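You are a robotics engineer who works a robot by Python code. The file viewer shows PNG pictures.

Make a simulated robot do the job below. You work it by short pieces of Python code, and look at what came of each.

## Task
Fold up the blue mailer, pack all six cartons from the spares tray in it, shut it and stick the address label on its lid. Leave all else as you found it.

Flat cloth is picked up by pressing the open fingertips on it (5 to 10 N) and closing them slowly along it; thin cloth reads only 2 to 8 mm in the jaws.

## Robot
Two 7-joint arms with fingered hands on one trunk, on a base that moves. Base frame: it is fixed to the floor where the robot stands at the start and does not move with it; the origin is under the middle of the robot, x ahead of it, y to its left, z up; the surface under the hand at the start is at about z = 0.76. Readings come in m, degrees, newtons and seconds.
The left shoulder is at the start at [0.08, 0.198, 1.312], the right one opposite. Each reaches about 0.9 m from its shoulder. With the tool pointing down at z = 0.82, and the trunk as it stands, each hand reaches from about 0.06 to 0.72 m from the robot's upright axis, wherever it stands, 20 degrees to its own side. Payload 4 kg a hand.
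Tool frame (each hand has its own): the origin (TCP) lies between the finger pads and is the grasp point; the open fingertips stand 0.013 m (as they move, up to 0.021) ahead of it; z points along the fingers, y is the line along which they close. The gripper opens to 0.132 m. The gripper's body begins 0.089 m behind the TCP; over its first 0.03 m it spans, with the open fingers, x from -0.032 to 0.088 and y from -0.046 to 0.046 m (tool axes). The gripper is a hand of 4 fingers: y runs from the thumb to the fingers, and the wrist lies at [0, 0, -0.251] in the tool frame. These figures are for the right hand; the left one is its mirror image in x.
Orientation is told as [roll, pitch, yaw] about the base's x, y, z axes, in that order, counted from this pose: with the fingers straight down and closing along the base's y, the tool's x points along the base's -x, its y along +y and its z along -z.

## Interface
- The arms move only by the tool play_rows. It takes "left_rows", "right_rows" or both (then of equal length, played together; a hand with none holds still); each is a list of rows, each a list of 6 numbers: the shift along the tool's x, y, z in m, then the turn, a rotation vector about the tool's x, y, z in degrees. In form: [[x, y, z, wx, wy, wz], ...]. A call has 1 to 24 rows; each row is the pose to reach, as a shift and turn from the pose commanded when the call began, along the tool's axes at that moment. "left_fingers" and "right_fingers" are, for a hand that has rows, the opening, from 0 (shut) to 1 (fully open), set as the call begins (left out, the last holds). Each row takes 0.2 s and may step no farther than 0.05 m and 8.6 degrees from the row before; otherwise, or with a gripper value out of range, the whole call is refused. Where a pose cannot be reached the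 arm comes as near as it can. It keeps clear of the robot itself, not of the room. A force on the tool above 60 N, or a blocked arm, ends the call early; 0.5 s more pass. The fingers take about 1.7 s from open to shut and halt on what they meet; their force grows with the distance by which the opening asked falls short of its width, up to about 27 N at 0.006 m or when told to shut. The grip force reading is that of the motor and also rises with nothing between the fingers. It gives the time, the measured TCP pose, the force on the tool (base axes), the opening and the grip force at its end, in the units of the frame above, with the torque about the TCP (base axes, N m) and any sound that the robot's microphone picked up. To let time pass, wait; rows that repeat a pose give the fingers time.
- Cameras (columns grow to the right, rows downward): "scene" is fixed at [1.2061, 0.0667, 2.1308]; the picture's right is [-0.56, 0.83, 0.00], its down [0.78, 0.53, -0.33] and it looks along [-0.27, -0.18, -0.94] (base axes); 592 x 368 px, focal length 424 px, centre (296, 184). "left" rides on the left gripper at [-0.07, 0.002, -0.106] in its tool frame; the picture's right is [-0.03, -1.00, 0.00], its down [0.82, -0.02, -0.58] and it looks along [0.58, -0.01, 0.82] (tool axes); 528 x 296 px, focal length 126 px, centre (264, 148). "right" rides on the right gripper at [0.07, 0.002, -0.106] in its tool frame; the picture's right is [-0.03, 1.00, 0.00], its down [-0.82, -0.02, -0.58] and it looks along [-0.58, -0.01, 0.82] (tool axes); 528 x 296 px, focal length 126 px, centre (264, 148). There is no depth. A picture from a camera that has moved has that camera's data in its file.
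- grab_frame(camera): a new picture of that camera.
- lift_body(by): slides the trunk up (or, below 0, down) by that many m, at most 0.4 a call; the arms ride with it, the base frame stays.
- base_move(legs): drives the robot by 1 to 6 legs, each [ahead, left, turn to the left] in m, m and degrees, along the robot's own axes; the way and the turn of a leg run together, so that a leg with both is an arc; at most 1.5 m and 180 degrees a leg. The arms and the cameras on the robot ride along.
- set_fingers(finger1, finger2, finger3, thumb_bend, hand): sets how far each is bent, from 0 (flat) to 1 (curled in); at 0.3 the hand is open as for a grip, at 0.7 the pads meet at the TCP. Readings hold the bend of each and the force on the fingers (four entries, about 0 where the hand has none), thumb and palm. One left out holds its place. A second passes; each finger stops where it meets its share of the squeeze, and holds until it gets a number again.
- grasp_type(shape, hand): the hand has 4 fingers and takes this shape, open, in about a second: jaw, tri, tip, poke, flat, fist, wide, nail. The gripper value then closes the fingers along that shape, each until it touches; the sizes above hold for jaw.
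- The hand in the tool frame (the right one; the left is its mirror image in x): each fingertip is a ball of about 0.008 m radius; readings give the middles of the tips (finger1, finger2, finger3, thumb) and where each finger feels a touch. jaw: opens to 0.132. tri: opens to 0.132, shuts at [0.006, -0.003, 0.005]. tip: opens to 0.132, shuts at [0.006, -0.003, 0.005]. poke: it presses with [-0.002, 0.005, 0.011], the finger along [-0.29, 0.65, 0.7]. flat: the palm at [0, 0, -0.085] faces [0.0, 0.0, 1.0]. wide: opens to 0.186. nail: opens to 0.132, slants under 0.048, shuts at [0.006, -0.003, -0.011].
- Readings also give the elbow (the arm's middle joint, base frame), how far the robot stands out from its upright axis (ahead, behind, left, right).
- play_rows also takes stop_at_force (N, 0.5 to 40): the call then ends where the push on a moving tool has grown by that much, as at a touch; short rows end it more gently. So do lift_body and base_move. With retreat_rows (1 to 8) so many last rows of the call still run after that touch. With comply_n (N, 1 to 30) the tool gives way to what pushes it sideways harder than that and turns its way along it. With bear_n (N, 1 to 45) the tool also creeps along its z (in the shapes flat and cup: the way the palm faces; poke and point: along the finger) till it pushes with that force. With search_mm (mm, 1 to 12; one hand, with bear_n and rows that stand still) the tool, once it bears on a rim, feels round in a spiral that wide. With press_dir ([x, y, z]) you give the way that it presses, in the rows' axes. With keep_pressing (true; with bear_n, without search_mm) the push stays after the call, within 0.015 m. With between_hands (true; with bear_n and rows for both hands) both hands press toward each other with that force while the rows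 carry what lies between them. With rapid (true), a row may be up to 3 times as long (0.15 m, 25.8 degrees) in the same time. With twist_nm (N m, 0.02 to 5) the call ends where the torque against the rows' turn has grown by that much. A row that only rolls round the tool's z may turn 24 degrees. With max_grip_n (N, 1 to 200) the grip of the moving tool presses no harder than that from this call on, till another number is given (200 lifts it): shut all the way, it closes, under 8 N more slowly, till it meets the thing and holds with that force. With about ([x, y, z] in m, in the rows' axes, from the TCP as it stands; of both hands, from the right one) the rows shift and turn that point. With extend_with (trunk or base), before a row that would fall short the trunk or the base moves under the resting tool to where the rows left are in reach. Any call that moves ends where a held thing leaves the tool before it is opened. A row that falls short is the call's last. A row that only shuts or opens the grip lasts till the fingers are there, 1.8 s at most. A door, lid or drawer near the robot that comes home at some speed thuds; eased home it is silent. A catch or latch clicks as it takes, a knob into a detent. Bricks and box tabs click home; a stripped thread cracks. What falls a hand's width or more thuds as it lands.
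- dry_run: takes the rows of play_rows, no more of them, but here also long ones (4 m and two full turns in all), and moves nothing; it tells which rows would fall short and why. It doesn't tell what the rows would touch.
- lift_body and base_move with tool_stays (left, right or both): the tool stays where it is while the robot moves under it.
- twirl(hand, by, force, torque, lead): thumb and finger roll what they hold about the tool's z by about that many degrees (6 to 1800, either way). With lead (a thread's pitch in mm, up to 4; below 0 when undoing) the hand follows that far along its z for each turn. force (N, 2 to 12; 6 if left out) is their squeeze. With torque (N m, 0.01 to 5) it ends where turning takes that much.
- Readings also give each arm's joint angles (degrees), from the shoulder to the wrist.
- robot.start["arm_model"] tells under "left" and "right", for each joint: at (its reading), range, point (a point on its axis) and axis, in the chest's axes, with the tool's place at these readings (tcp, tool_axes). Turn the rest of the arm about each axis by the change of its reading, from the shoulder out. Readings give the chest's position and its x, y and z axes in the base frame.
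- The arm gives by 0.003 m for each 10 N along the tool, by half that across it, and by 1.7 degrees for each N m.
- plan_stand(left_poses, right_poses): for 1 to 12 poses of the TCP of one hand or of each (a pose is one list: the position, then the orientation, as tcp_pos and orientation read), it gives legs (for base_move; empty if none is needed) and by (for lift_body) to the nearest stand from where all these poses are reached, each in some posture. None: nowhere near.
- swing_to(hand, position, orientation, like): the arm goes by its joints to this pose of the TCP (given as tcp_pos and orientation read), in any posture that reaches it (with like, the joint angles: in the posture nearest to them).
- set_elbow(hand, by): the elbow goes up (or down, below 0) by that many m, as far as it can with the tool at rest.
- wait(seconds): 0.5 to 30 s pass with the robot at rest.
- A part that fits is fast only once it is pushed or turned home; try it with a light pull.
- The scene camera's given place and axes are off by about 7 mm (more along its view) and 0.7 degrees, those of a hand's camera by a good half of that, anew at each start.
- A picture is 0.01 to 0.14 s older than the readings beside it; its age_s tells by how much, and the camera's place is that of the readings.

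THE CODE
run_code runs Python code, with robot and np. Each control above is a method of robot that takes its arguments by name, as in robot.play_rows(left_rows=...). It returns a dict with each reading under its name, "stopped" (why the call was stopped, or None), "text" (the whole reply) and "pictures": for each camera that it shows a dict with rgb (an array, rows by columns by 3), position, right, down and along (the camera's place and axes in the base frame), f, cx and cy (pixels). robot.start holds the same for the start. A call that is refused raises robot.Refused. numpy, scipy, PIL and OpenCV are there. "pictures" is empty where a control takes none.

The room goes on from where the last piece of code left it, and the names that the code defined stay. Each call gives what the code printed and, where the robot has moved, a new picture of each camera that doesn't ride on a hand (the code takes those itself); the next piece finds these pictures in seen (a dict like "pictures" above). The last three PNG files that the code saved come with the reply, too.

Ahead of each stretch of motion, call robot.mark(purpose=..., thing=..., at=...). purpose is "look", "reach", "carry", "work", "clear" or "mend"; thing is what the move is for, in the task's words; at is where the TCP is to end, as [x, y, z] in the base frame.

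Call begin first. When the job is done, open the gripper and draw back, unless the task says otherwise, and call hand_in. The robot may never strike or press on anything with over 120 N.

Request:
begin()

```text
The code runs in /workdir/runs/start0.
time_s: 0.0
left_tcp_pos: [0.3892, 0.0154, 0.9631]
left_orientation: [0.0, 0.0, 0.0]
left_wrist_force: [0.5, -0.6, -0.5]
left_ft_torque: [-0.04, 0.02, 0.01]
left_opening: 0.132
left_grasp_force: 0.0
left_shape: jaw
left_bend: [0.3, 0.3, 0.3, 0.3]
left_finger forces: [0.1, 0.0, 0.0, 0.0, 0.1, 0.1]
left_fingertips: [[-0.0182, 0.0736, 0.0043], [0.0188, 0.0736, 0.0042], [0.0177, -0.0744, 0.0048], [-0.0183, -0.0744, 0.0058]]
left_joint angles: [-30.5, -32.1, 87.6, 62.4, 106.3, 163.3, -133.2]
left_elbow: [0.1417, 0.1635, 1.1068]
right_tcp_pos: [0.3913, -0.3561, 0.9731]
right_orientation: [0.0, 0.0, 0.1]
right_wrist_force: [-0.5, 1.2, 0.2]
right_ft_torque: [0.01, 0.01, 0.01]
right_opening: 0.1319
right_grasp_force: 0.1
right_shape: jaw
right_bend: [0.3, 0.3, 0.3, 0.3]
right_finger forces: [0.0, 0.0, 0.0, 0.0, 0.0, 0.1]
right_fingertips: [[0.0183, 0.0737, 0.0045], [-0.018, 0.0737, 0.0051], [-0.0182, -0.0735, 0.0047], [0.0186, -0.0744, 0.0049]]
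right_joint angles: [26.9, -35.5, 92.3, 61.3, 105.8, 163.9, -11.1]
right_elbow: [0.1359, -0.2266, 1.1119]
trunk travel left (down, up): [-0.721, 0.119]
robot x, y, heading: [0.0012, -0.0027, 0.2]
stands out: [0.483, 0.275, 0.32, 0.439]
chest position: [0.0007, -0.0011, 1.3112]
chest axes: [[1.0, 0.0, -0.0013], [0.0, 1.0, 0.0007], [0.0013, -0.0007, 1.0]]
at 0 s; pictures: scene
```

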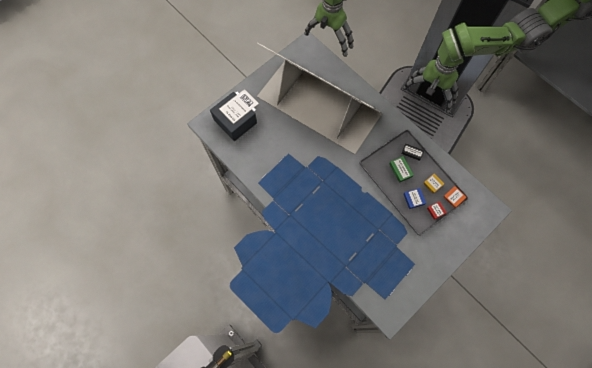

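```python
import numpy as np, cv2
from PIL import Image
print(robot.start.keys())
print(robot.start['text'] if 'text' in robot.start else '')
P=robot.start['pictures']
for k,v in P.items(): print(k,{a:b for a,b in v.items() if a!='rgb'})
def save(pic,name,s=3,crop=None):
    im=pic['rgb'] if isinstance(pic,dict) else pic
    if crop: im=im[crop[1]:crop[3],crop[0]:crop[2]]
    im=cv2.resize(np.ascontiguousarray(im),None,fx=s,fy=s,interpolation=cv2.INTER_CUBIC)
    Image.fromarray(im).save(name)
save(P['scene'],'scene.png',4,(170,0,530,368))
L=robot.grab_frame(camera='left'); R=robot.grab_frame(camera='right')
print(L.keys())
save(L['pictures']['left'],'l.png',3); save(R['pictures']['right'],'r.png',3)
print(robot.start['arm_model'])
```

```text
dict_keys(['stopped', 'text', 'time_s', 'left_tcp_pos', 'left_orientation', 'left_wrist_force', 'left_ft_torque', 'left_opening', 'left_grasp_force', 'left_shape', 'left_bend', 'left_finger forces', 'left_fingertips', 'left_joint angles', 'left_elbow', 'right_tcp_pos', 'right_orientation', 'right_wrist_force', 'right_ft_torque', 'right_opening', 'right_grasp_force', 'right_shape', 'right_bend', 'right_finger forces', 'right_fingertips', 'right_joint angles', 'right_elbow', 'trunk travel left (down, up)', 'robot x, y, heading', 'stands out', 'chest position', 'chest axes', 'pictures', 'arm_model'])
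time_s: 0.0
left_tcp_pos: [0.3892, 0.0154, 0.9631]
left_orientation: [0.0, 0.0, 0.0]
left_wrist_force: [0.5, -0.6, -0.5]
left_ft_torque: [-0.04, 0.02, 0.01]
left_opening: 0.132
left_grasp_force: 0.0
left_shape: jaw
left_bend: [0.3, 0.3, 0.3, 0.3]
left_finger forces: [0.1, 0.0, 0.0, 0.0, 0.1, 0.1]
left_fingertips: [[-0.0182, 0.0736, 0.0043], [0.0188, 0.0736, 0.0042], [0.0177, -0.0744, 0.0048], [-0.0183, -0.0744, 0.0058]]
left_joint angles: [-30.5, -32.1, 87.6, 62.4, 106.3, 163.3, -133.2]
left_elbow: [0.1417, 0.1635, 1.1068]
right_tcp_pos: [0.3913, -0.3561, 0.9731]
right_orientation: [0.0, 0.0, 0.1]
right_wrist_force: [-0.5, 1.2, 0.2]
right_ft_torque: [0.01, 0.01, 0.01]
right_opening: 0.1319
right_grasp_force: 0.1
right_shape: jaw
right_bend: [0.3, 0.3, 0.3, 0.3]
right_finger forces: [0.0, 0.0, 0.0, 0.0, 0.0, 0.1]
right_fingertips: [[0.0183, 0.0737, 0.0045], [-0.018, 0.0737, 0.0051], [-0.0182, -0.0735, 0.0047], [0.0186, -0.0744, 0.0049]]
right_joint angles: [26.9, -35.5, 92.3, 61.3, 105.8, 163.9, -11.1]
right_elbow: [0.1359, -0.2266, 1.1119]
trunk travel left (down, up): [-0.721, 0.119]
robot x, y, heading: [0.0012, -0.0027, 0.2]
stands out: [0.483, 0.275, 0.32, 0.439]
chest position: [0.0007, -0.0011, 1.3112]
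chest axes: [[1.0, 0.0, -0.0013], [0.0, 1.0, 0.0007], [0.0013, -0.0007, 1.0]]
scene {'position': array([1.2061, 0.0667, 2.1308]), 'right': array([-0.5564,  0.8309,  0.    ]), 'down': array([ 0.7844,  0.5252, -0.3298]), 'along': array([-0.2741, -0.1835, -0.944 ]), 'f': 424.1, 'cx': 296.0, 'cy': 184.0, 'age_s': 0.036}
right {'position': array([ 0.324 , -0.3547,  1.0795]), 'right': array([0.0262, 0.9997, 0.0011]), 'down': array([ 0.8167, -0.0221,  0.5767]), 'along': array([ 0.5765, -0.0143, -0.817 ]), 'f': 125.5, 'cx': 264.0, 'cy': 148.0, 'age_s': 0.025}
left {'position': array([0.4589, 0.019 , 1.0707]), 'right': array([ 0.0248, -0.9997, -0.001 ]), 'down': array([-0.8144, -0.0208,  0.58  ]), 'along': array([-0.5799, -0.0136, -0.8146]), 'f': 125.5, 'cx': 264.0, 'cy': 148.0, 'age_s': 0.02}
dict_keys(['stopped', 'text', 'taken', 'pictures'])
{'left': {'at': [-30.5, -32.07, 87.63, 62.38, 106.32, 163.33, -133.18], 'range': [[-107.0, 107.0], [-66.0, 124.0], [-26.0, 95.0], [2.0, 147.0], [-164.0, 164.0], [-164.0, 164.0], [-172.0, 172.0]], 'point': [[0.0781, 0.1985, 0.1002], [0.0783, 0.1984, 0.0001], [0.0016, 0.2436, -0.1423], [0.1386, 0.1629, -0.2074], [0.2275, 0.1106, -0.1933], [0.3853, 0.0176, -0.0958], [0.3854, 0.0175, -0.1658]], 'axis': [[-0.0013, 0.0007, 1.0], [-0.5075, -0.8616, -0.0001], [-0.5075, -0.8616, -0.0001], [-0.5075, -0.8616, -0.0001], [-0.7606, 0.448, -0.4699], [-0.5934, 0.6318, 0.4986], [-0.0018, 0.0008, 1.0]], 'slides': [False, False, False, False, False, False, False], 'tcp': [0.3857, 0.0174, -0.3471], 'tool_axes': [[-1.0, -0.0001, -0.0018], [-0.0001, 1.0, -0.0008], [0.0018, -0.0008, -1.0]]}, 'right': {'at': [26.89, -35.54, 92.27, 61.34, 105.84, 163.87, -11.06], 'range': [[-107.0, 107.0], [-66.0, 124.0], [-26.0, 95.0], [2.0, 147.0], [-164.0, 164.0], [-164.0, 164.0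], [-172.0, 172.0]], 'point': [[0.0781, -0.1966, 0.1004], [0.0783, -0.1966, 0.0004], [-0.0086, -0.1526, -0.1364], [0.1343, -0.2251, -0.1982], [0.2263, -0.2717, -0.1839], [0.3894, -0.3544, -0.086], [0.3895, -0.3545, -0.156]], 'axis': [[0.0013, -0.0007, -1.0], [-0.4523, -0.8919, 0.0], [-0.4523, -0.8919, 0.0], [-0.4523, -0.8919, 0.0], [0.7863, -0.3987, 0.4719], [0.8508, -0.1665, -0.4984], [0.0019, -0.0006, -1.0]], 'slides': [False, False, False, False, False, False, False], 'tcp': [0.3899, -0.3546, -0.3373], 'tool_axes': [[-1.0, 0.0001, -0.0019], [0.0001, 1.0, -0.0006], [0.0019, -0.0006, -1.0]]}}
at 0 s; pictures: scene.png, l.png, r.png
```

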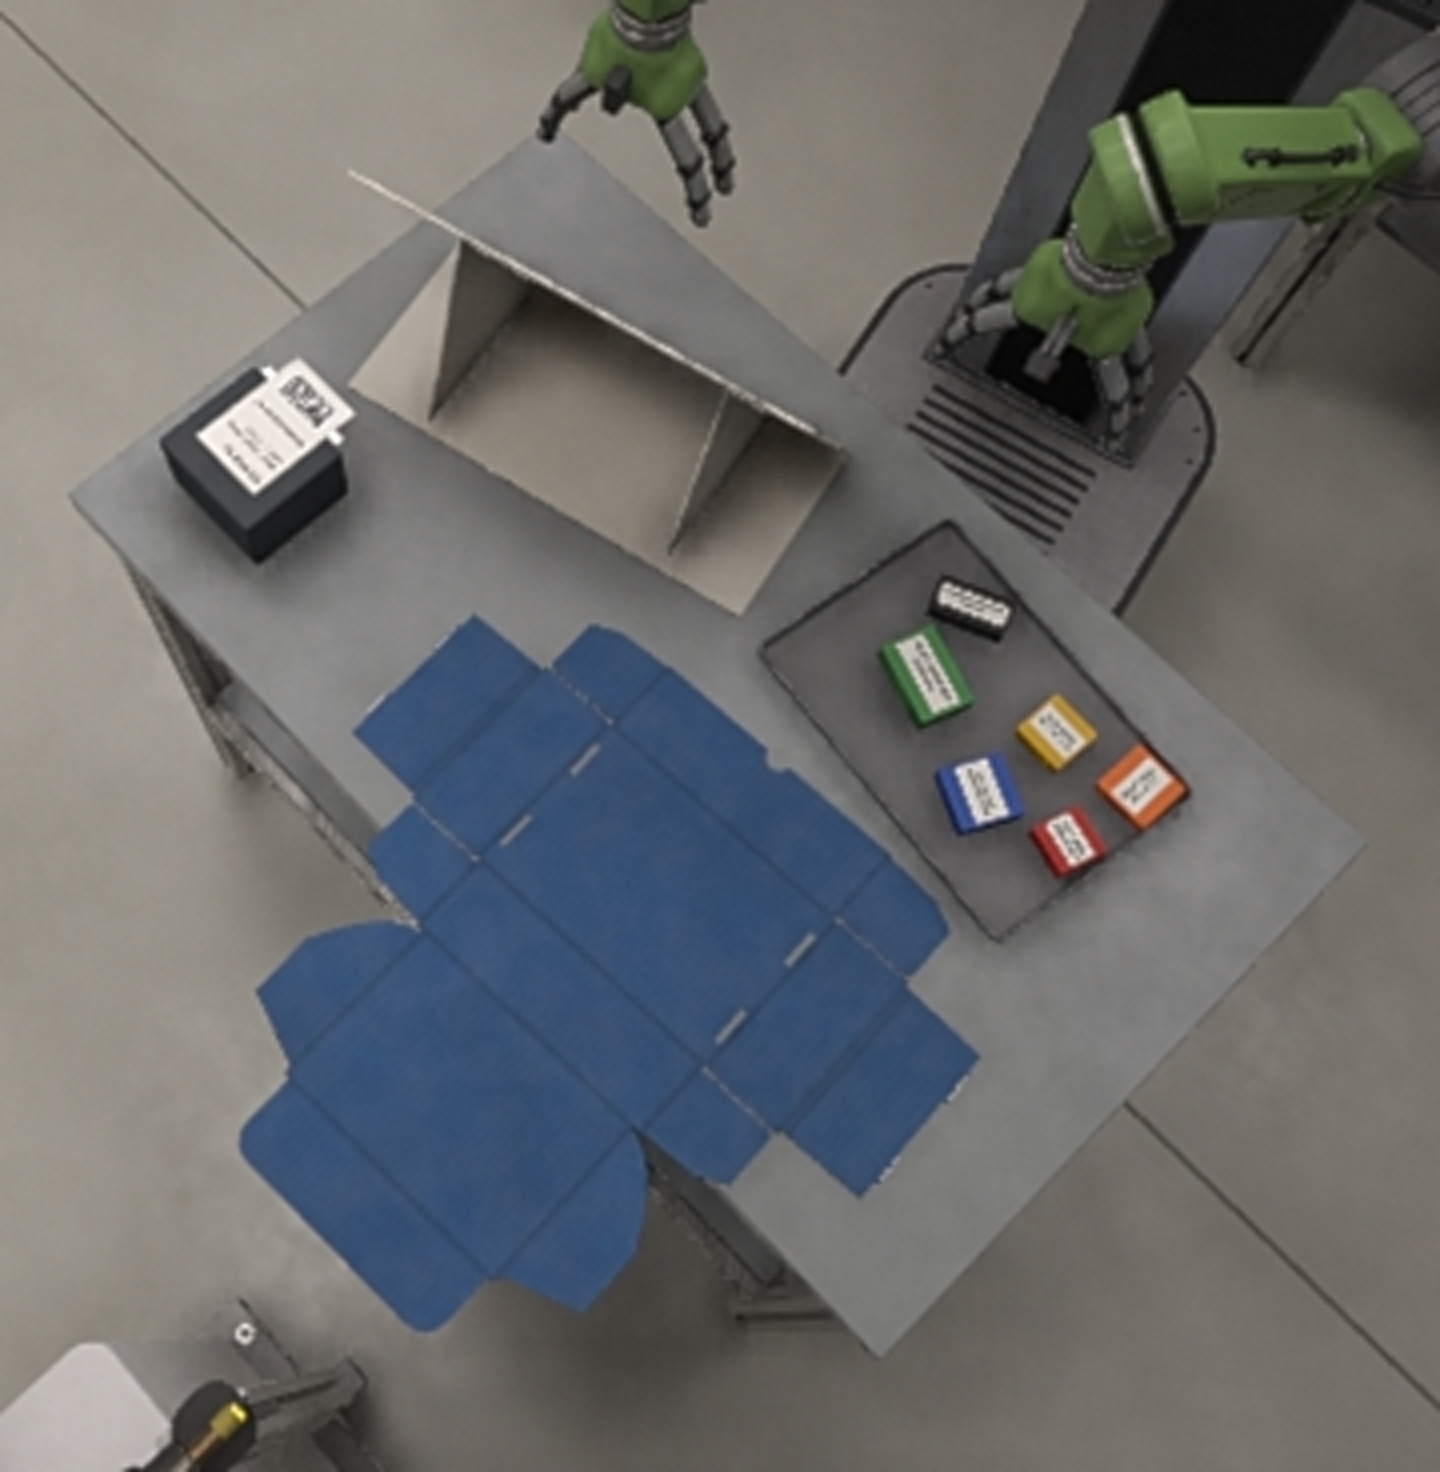

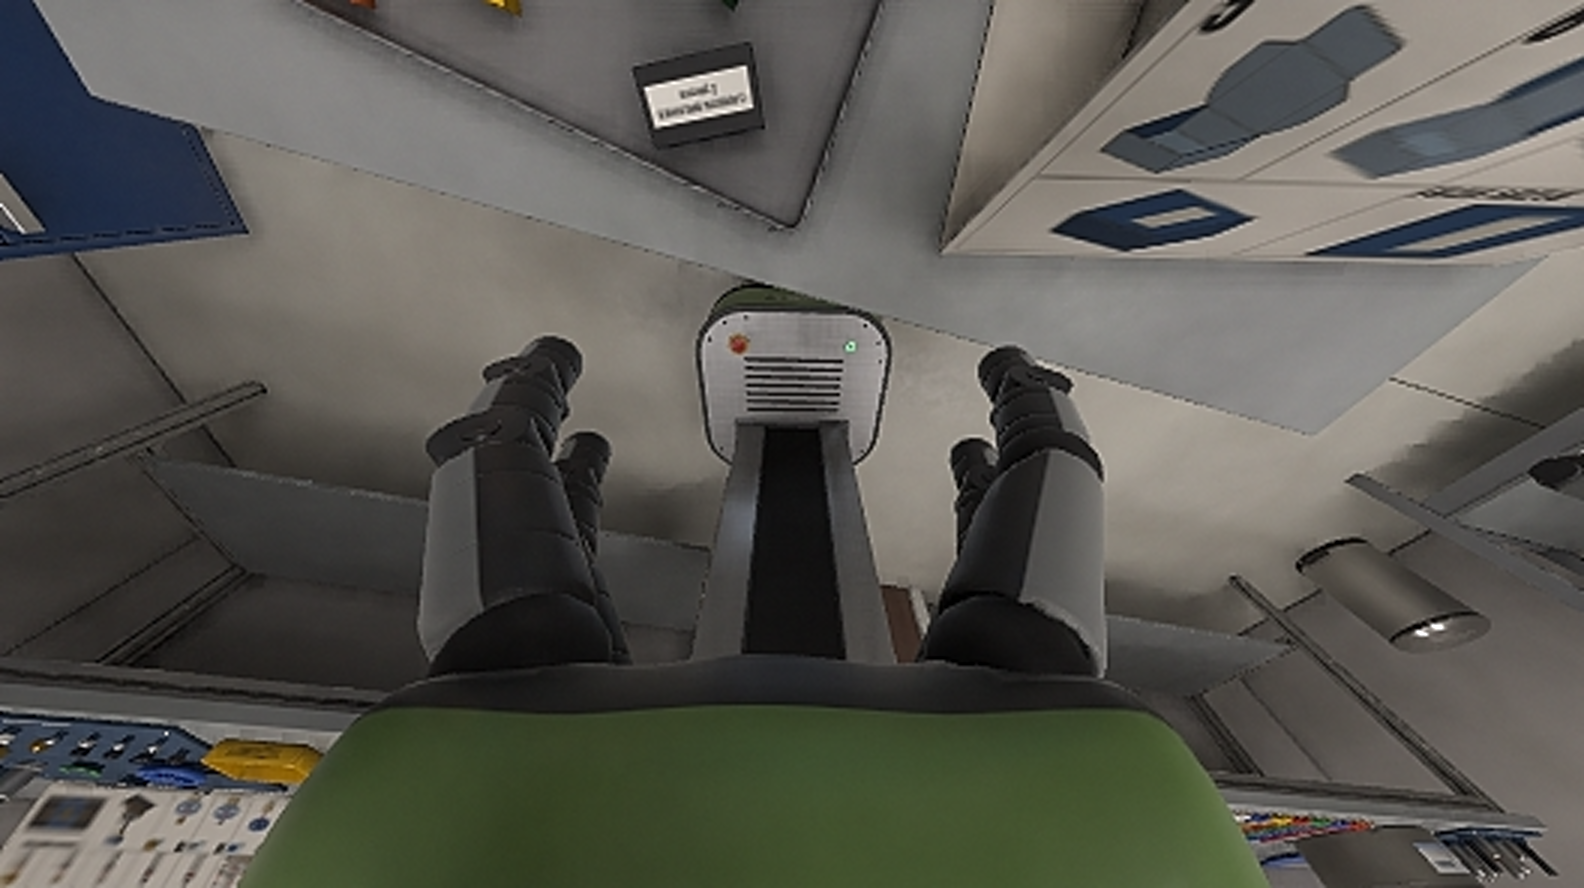

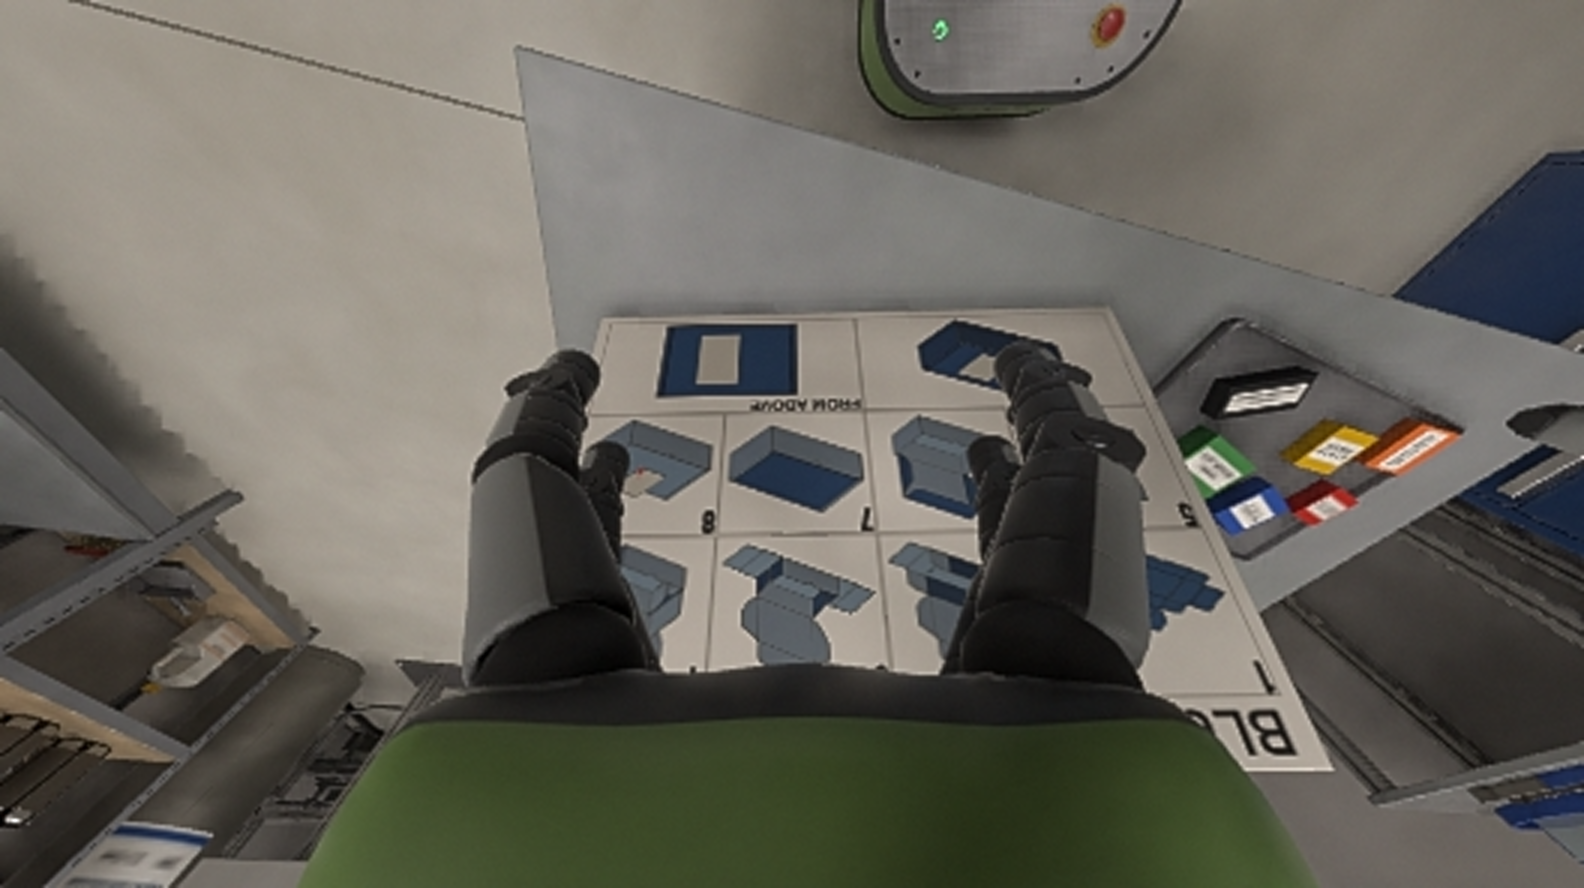

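```python
S0=P['scene']; R0=R['pictures']['right']; L0=L['pictures']['left']
def ray(pic,u,v):
    d=np.array(pic['along'])+np.array(pic['right'])*(u-pic['cx'])/pic['f']+np.array(pic['down'])*(v-pic['cy'])/pic['f']
    return np.array(pic['position']),d
def onz(pic,u,v,z):
    o,d=ray(pic,u,v); return o+d*(z-o[2])/d[2]
def proj(pic,p):
    q=np.asarray(p,float)-np.array(pic['position'])
    a=q@np.array(pic['along'])
    return np.stack([pic['cx']+pic['f']*(q@np.array(pic['right']))/a, pic['cy']+pic['f']*(q@np.array(pic['down']))/a],-1)
def ortho(pic,z,x0,x1,y0,y1,res=0.001,grid=0.05):
    # top view: x up, y left
    xs=np.arange(x1,x0,-res); ys=np.arange(y1,y0,-res)
    X,Y=np.meshgrid(xs,ys,indexing='ij')
    uv=proj(pic,np.stack([X,Y,np.full_like(X,z)],-1)).astype(np.float32)
    im=cv2.remap(np.ascontiguousarray(pic['rgb']),uv[...,0]-0.5,uv[...,1]-0.5,cv2.INTER_CUBIC)
    if grid:
        for x in np.arange(np.ceil(x0/grid)*grid,x1,grid):
            r=int(round((x1-x)/res)); cv2.line(im,(0,r),(12,r),(255,255,0),1); cv2.putText(im,'%.2f'%x,(14,r+4),0,0.4,(255,255,0),1)
        for y in np.arange(np.ceil(y0/grid)*grid,y1,grid):
            c=int(round((y1-y)/res)); cv2.line(im,(c,0),(c,12),(255,255,0),1); cv2.putText(im,'%.2f'%y,(c-16,24),0,0.4,(255,255,0),1)
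    return im
Image.fromarray(ortho(S0,0.76,0.2,1.35,-0.7,0.6)).save('top.png')
im=R0['rgb'][90:265,170:460][::-1,::-1]
save(im,'sheet.png',6)
im=L0['rgb'][0:100,300:528]
save(im,'sheet2.png',7)
```

```text
at 0 s; pictures: top.png, sheet.png, sheet2.png
```

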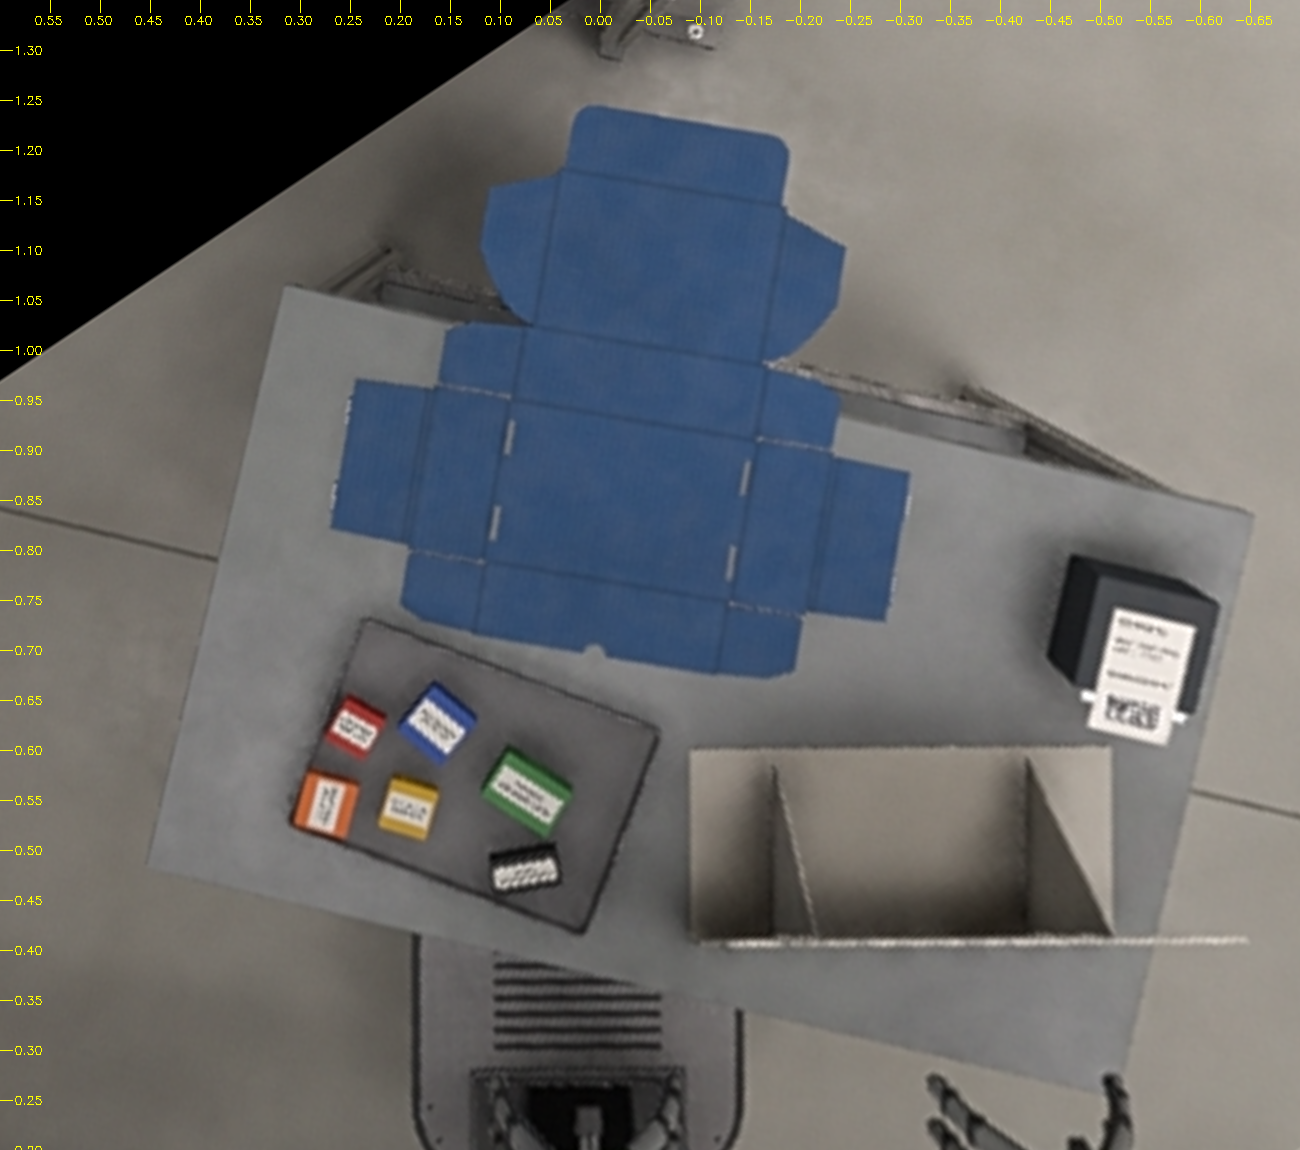

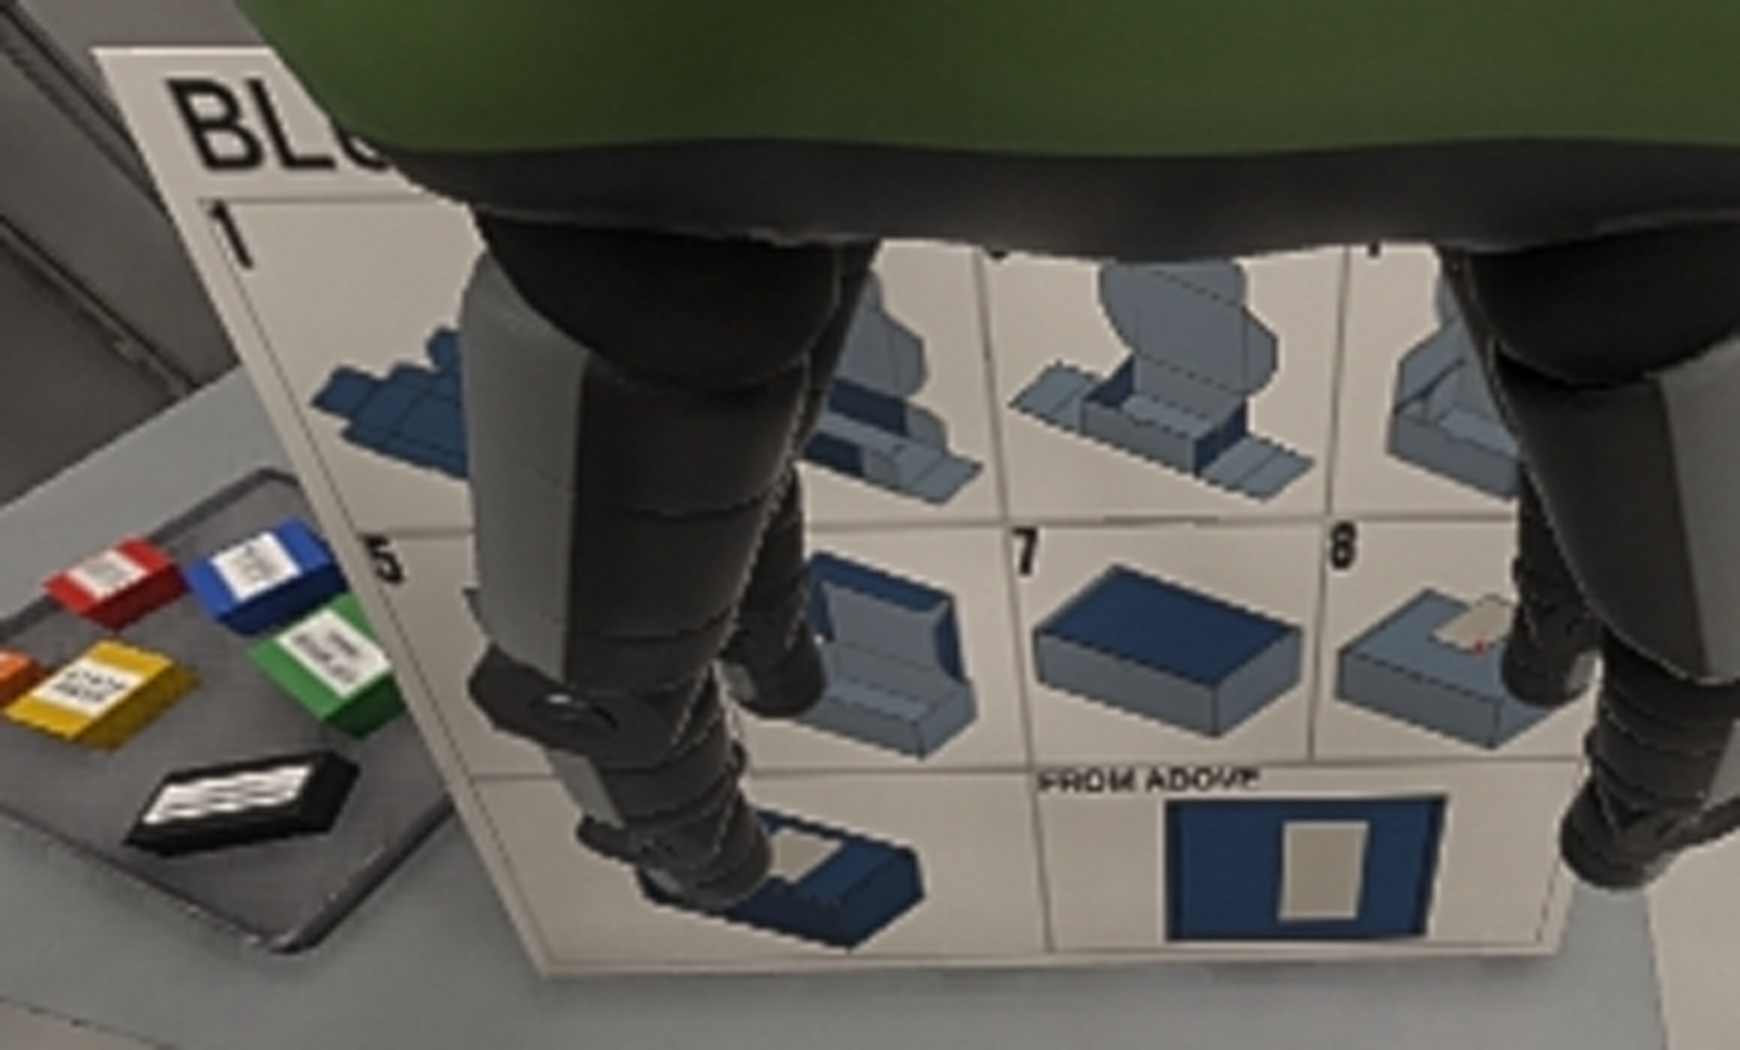

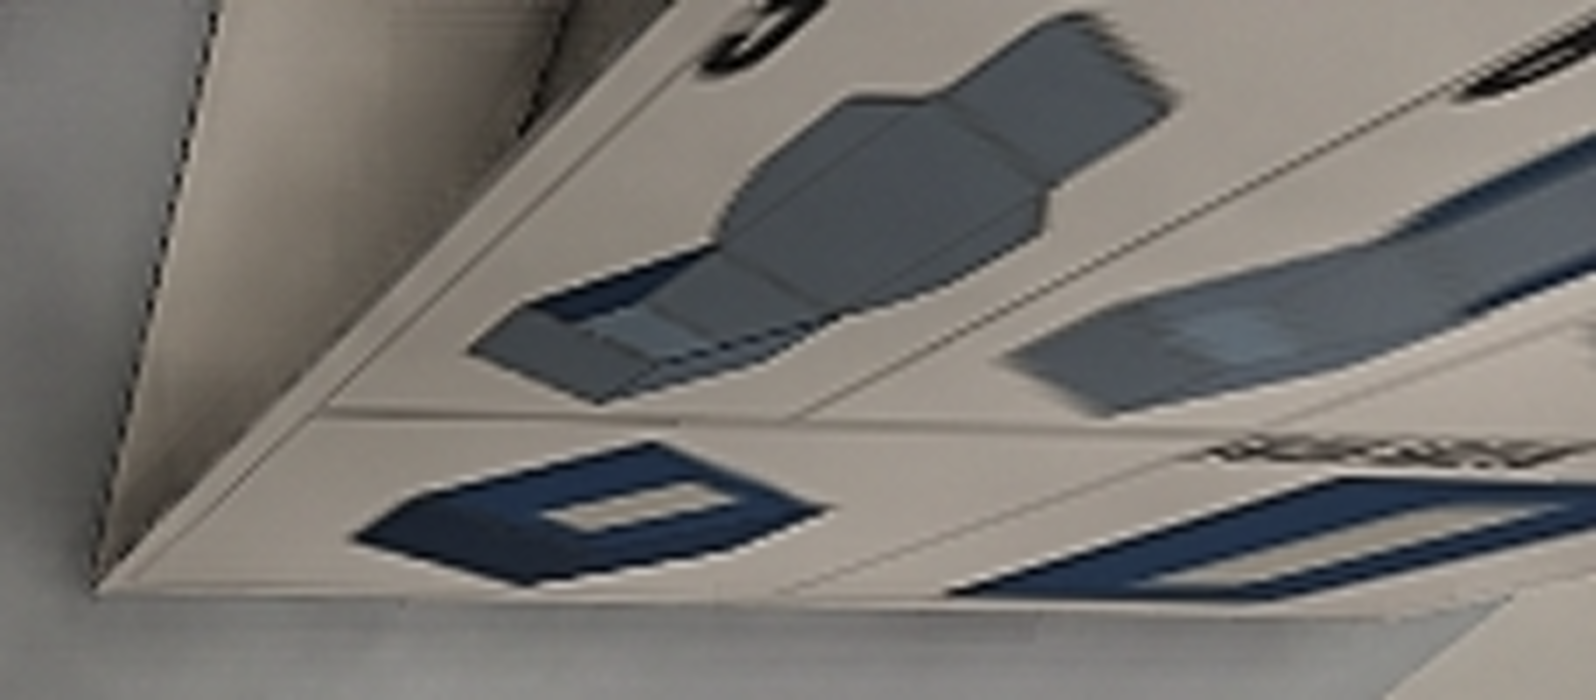

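```python
fr=[robot.grab_frame(camera='scene')['pictures']['scene']['rgb'].astype(float) for i in range(6)]
avg=np.mean(fr,0)
print(np.std(fr,0).mean())
S0a=dict(S0); S0a['rgb']=avg.clip(0,255).astype(np.uint8)
g=(255*(avg/255)**0.6).clip(0,255).astype(np.uint8)
save(g,'a.png',7,(180,110,420,368))
save(g,'b.png',6,(360,0,592,200))
save(S0a,'c.png',8,(222,145,425,340))
for uv in [(231,333),(228,192),(355,329),(263,367)]: print(uv,onz(S0,*uv,0).round(3))
```

```text
0.6793194307787566
(231, 333) [ 1.381 -0.187  0.   ]
(228, 192) [ 0.825 -0.621  0.   ]
(355, 329) [1.038 0.292 0.   ]
(263, 367) [1.417 0.024 0.   ]
at 0 s; pictures: a.png, b.png, c.png
```

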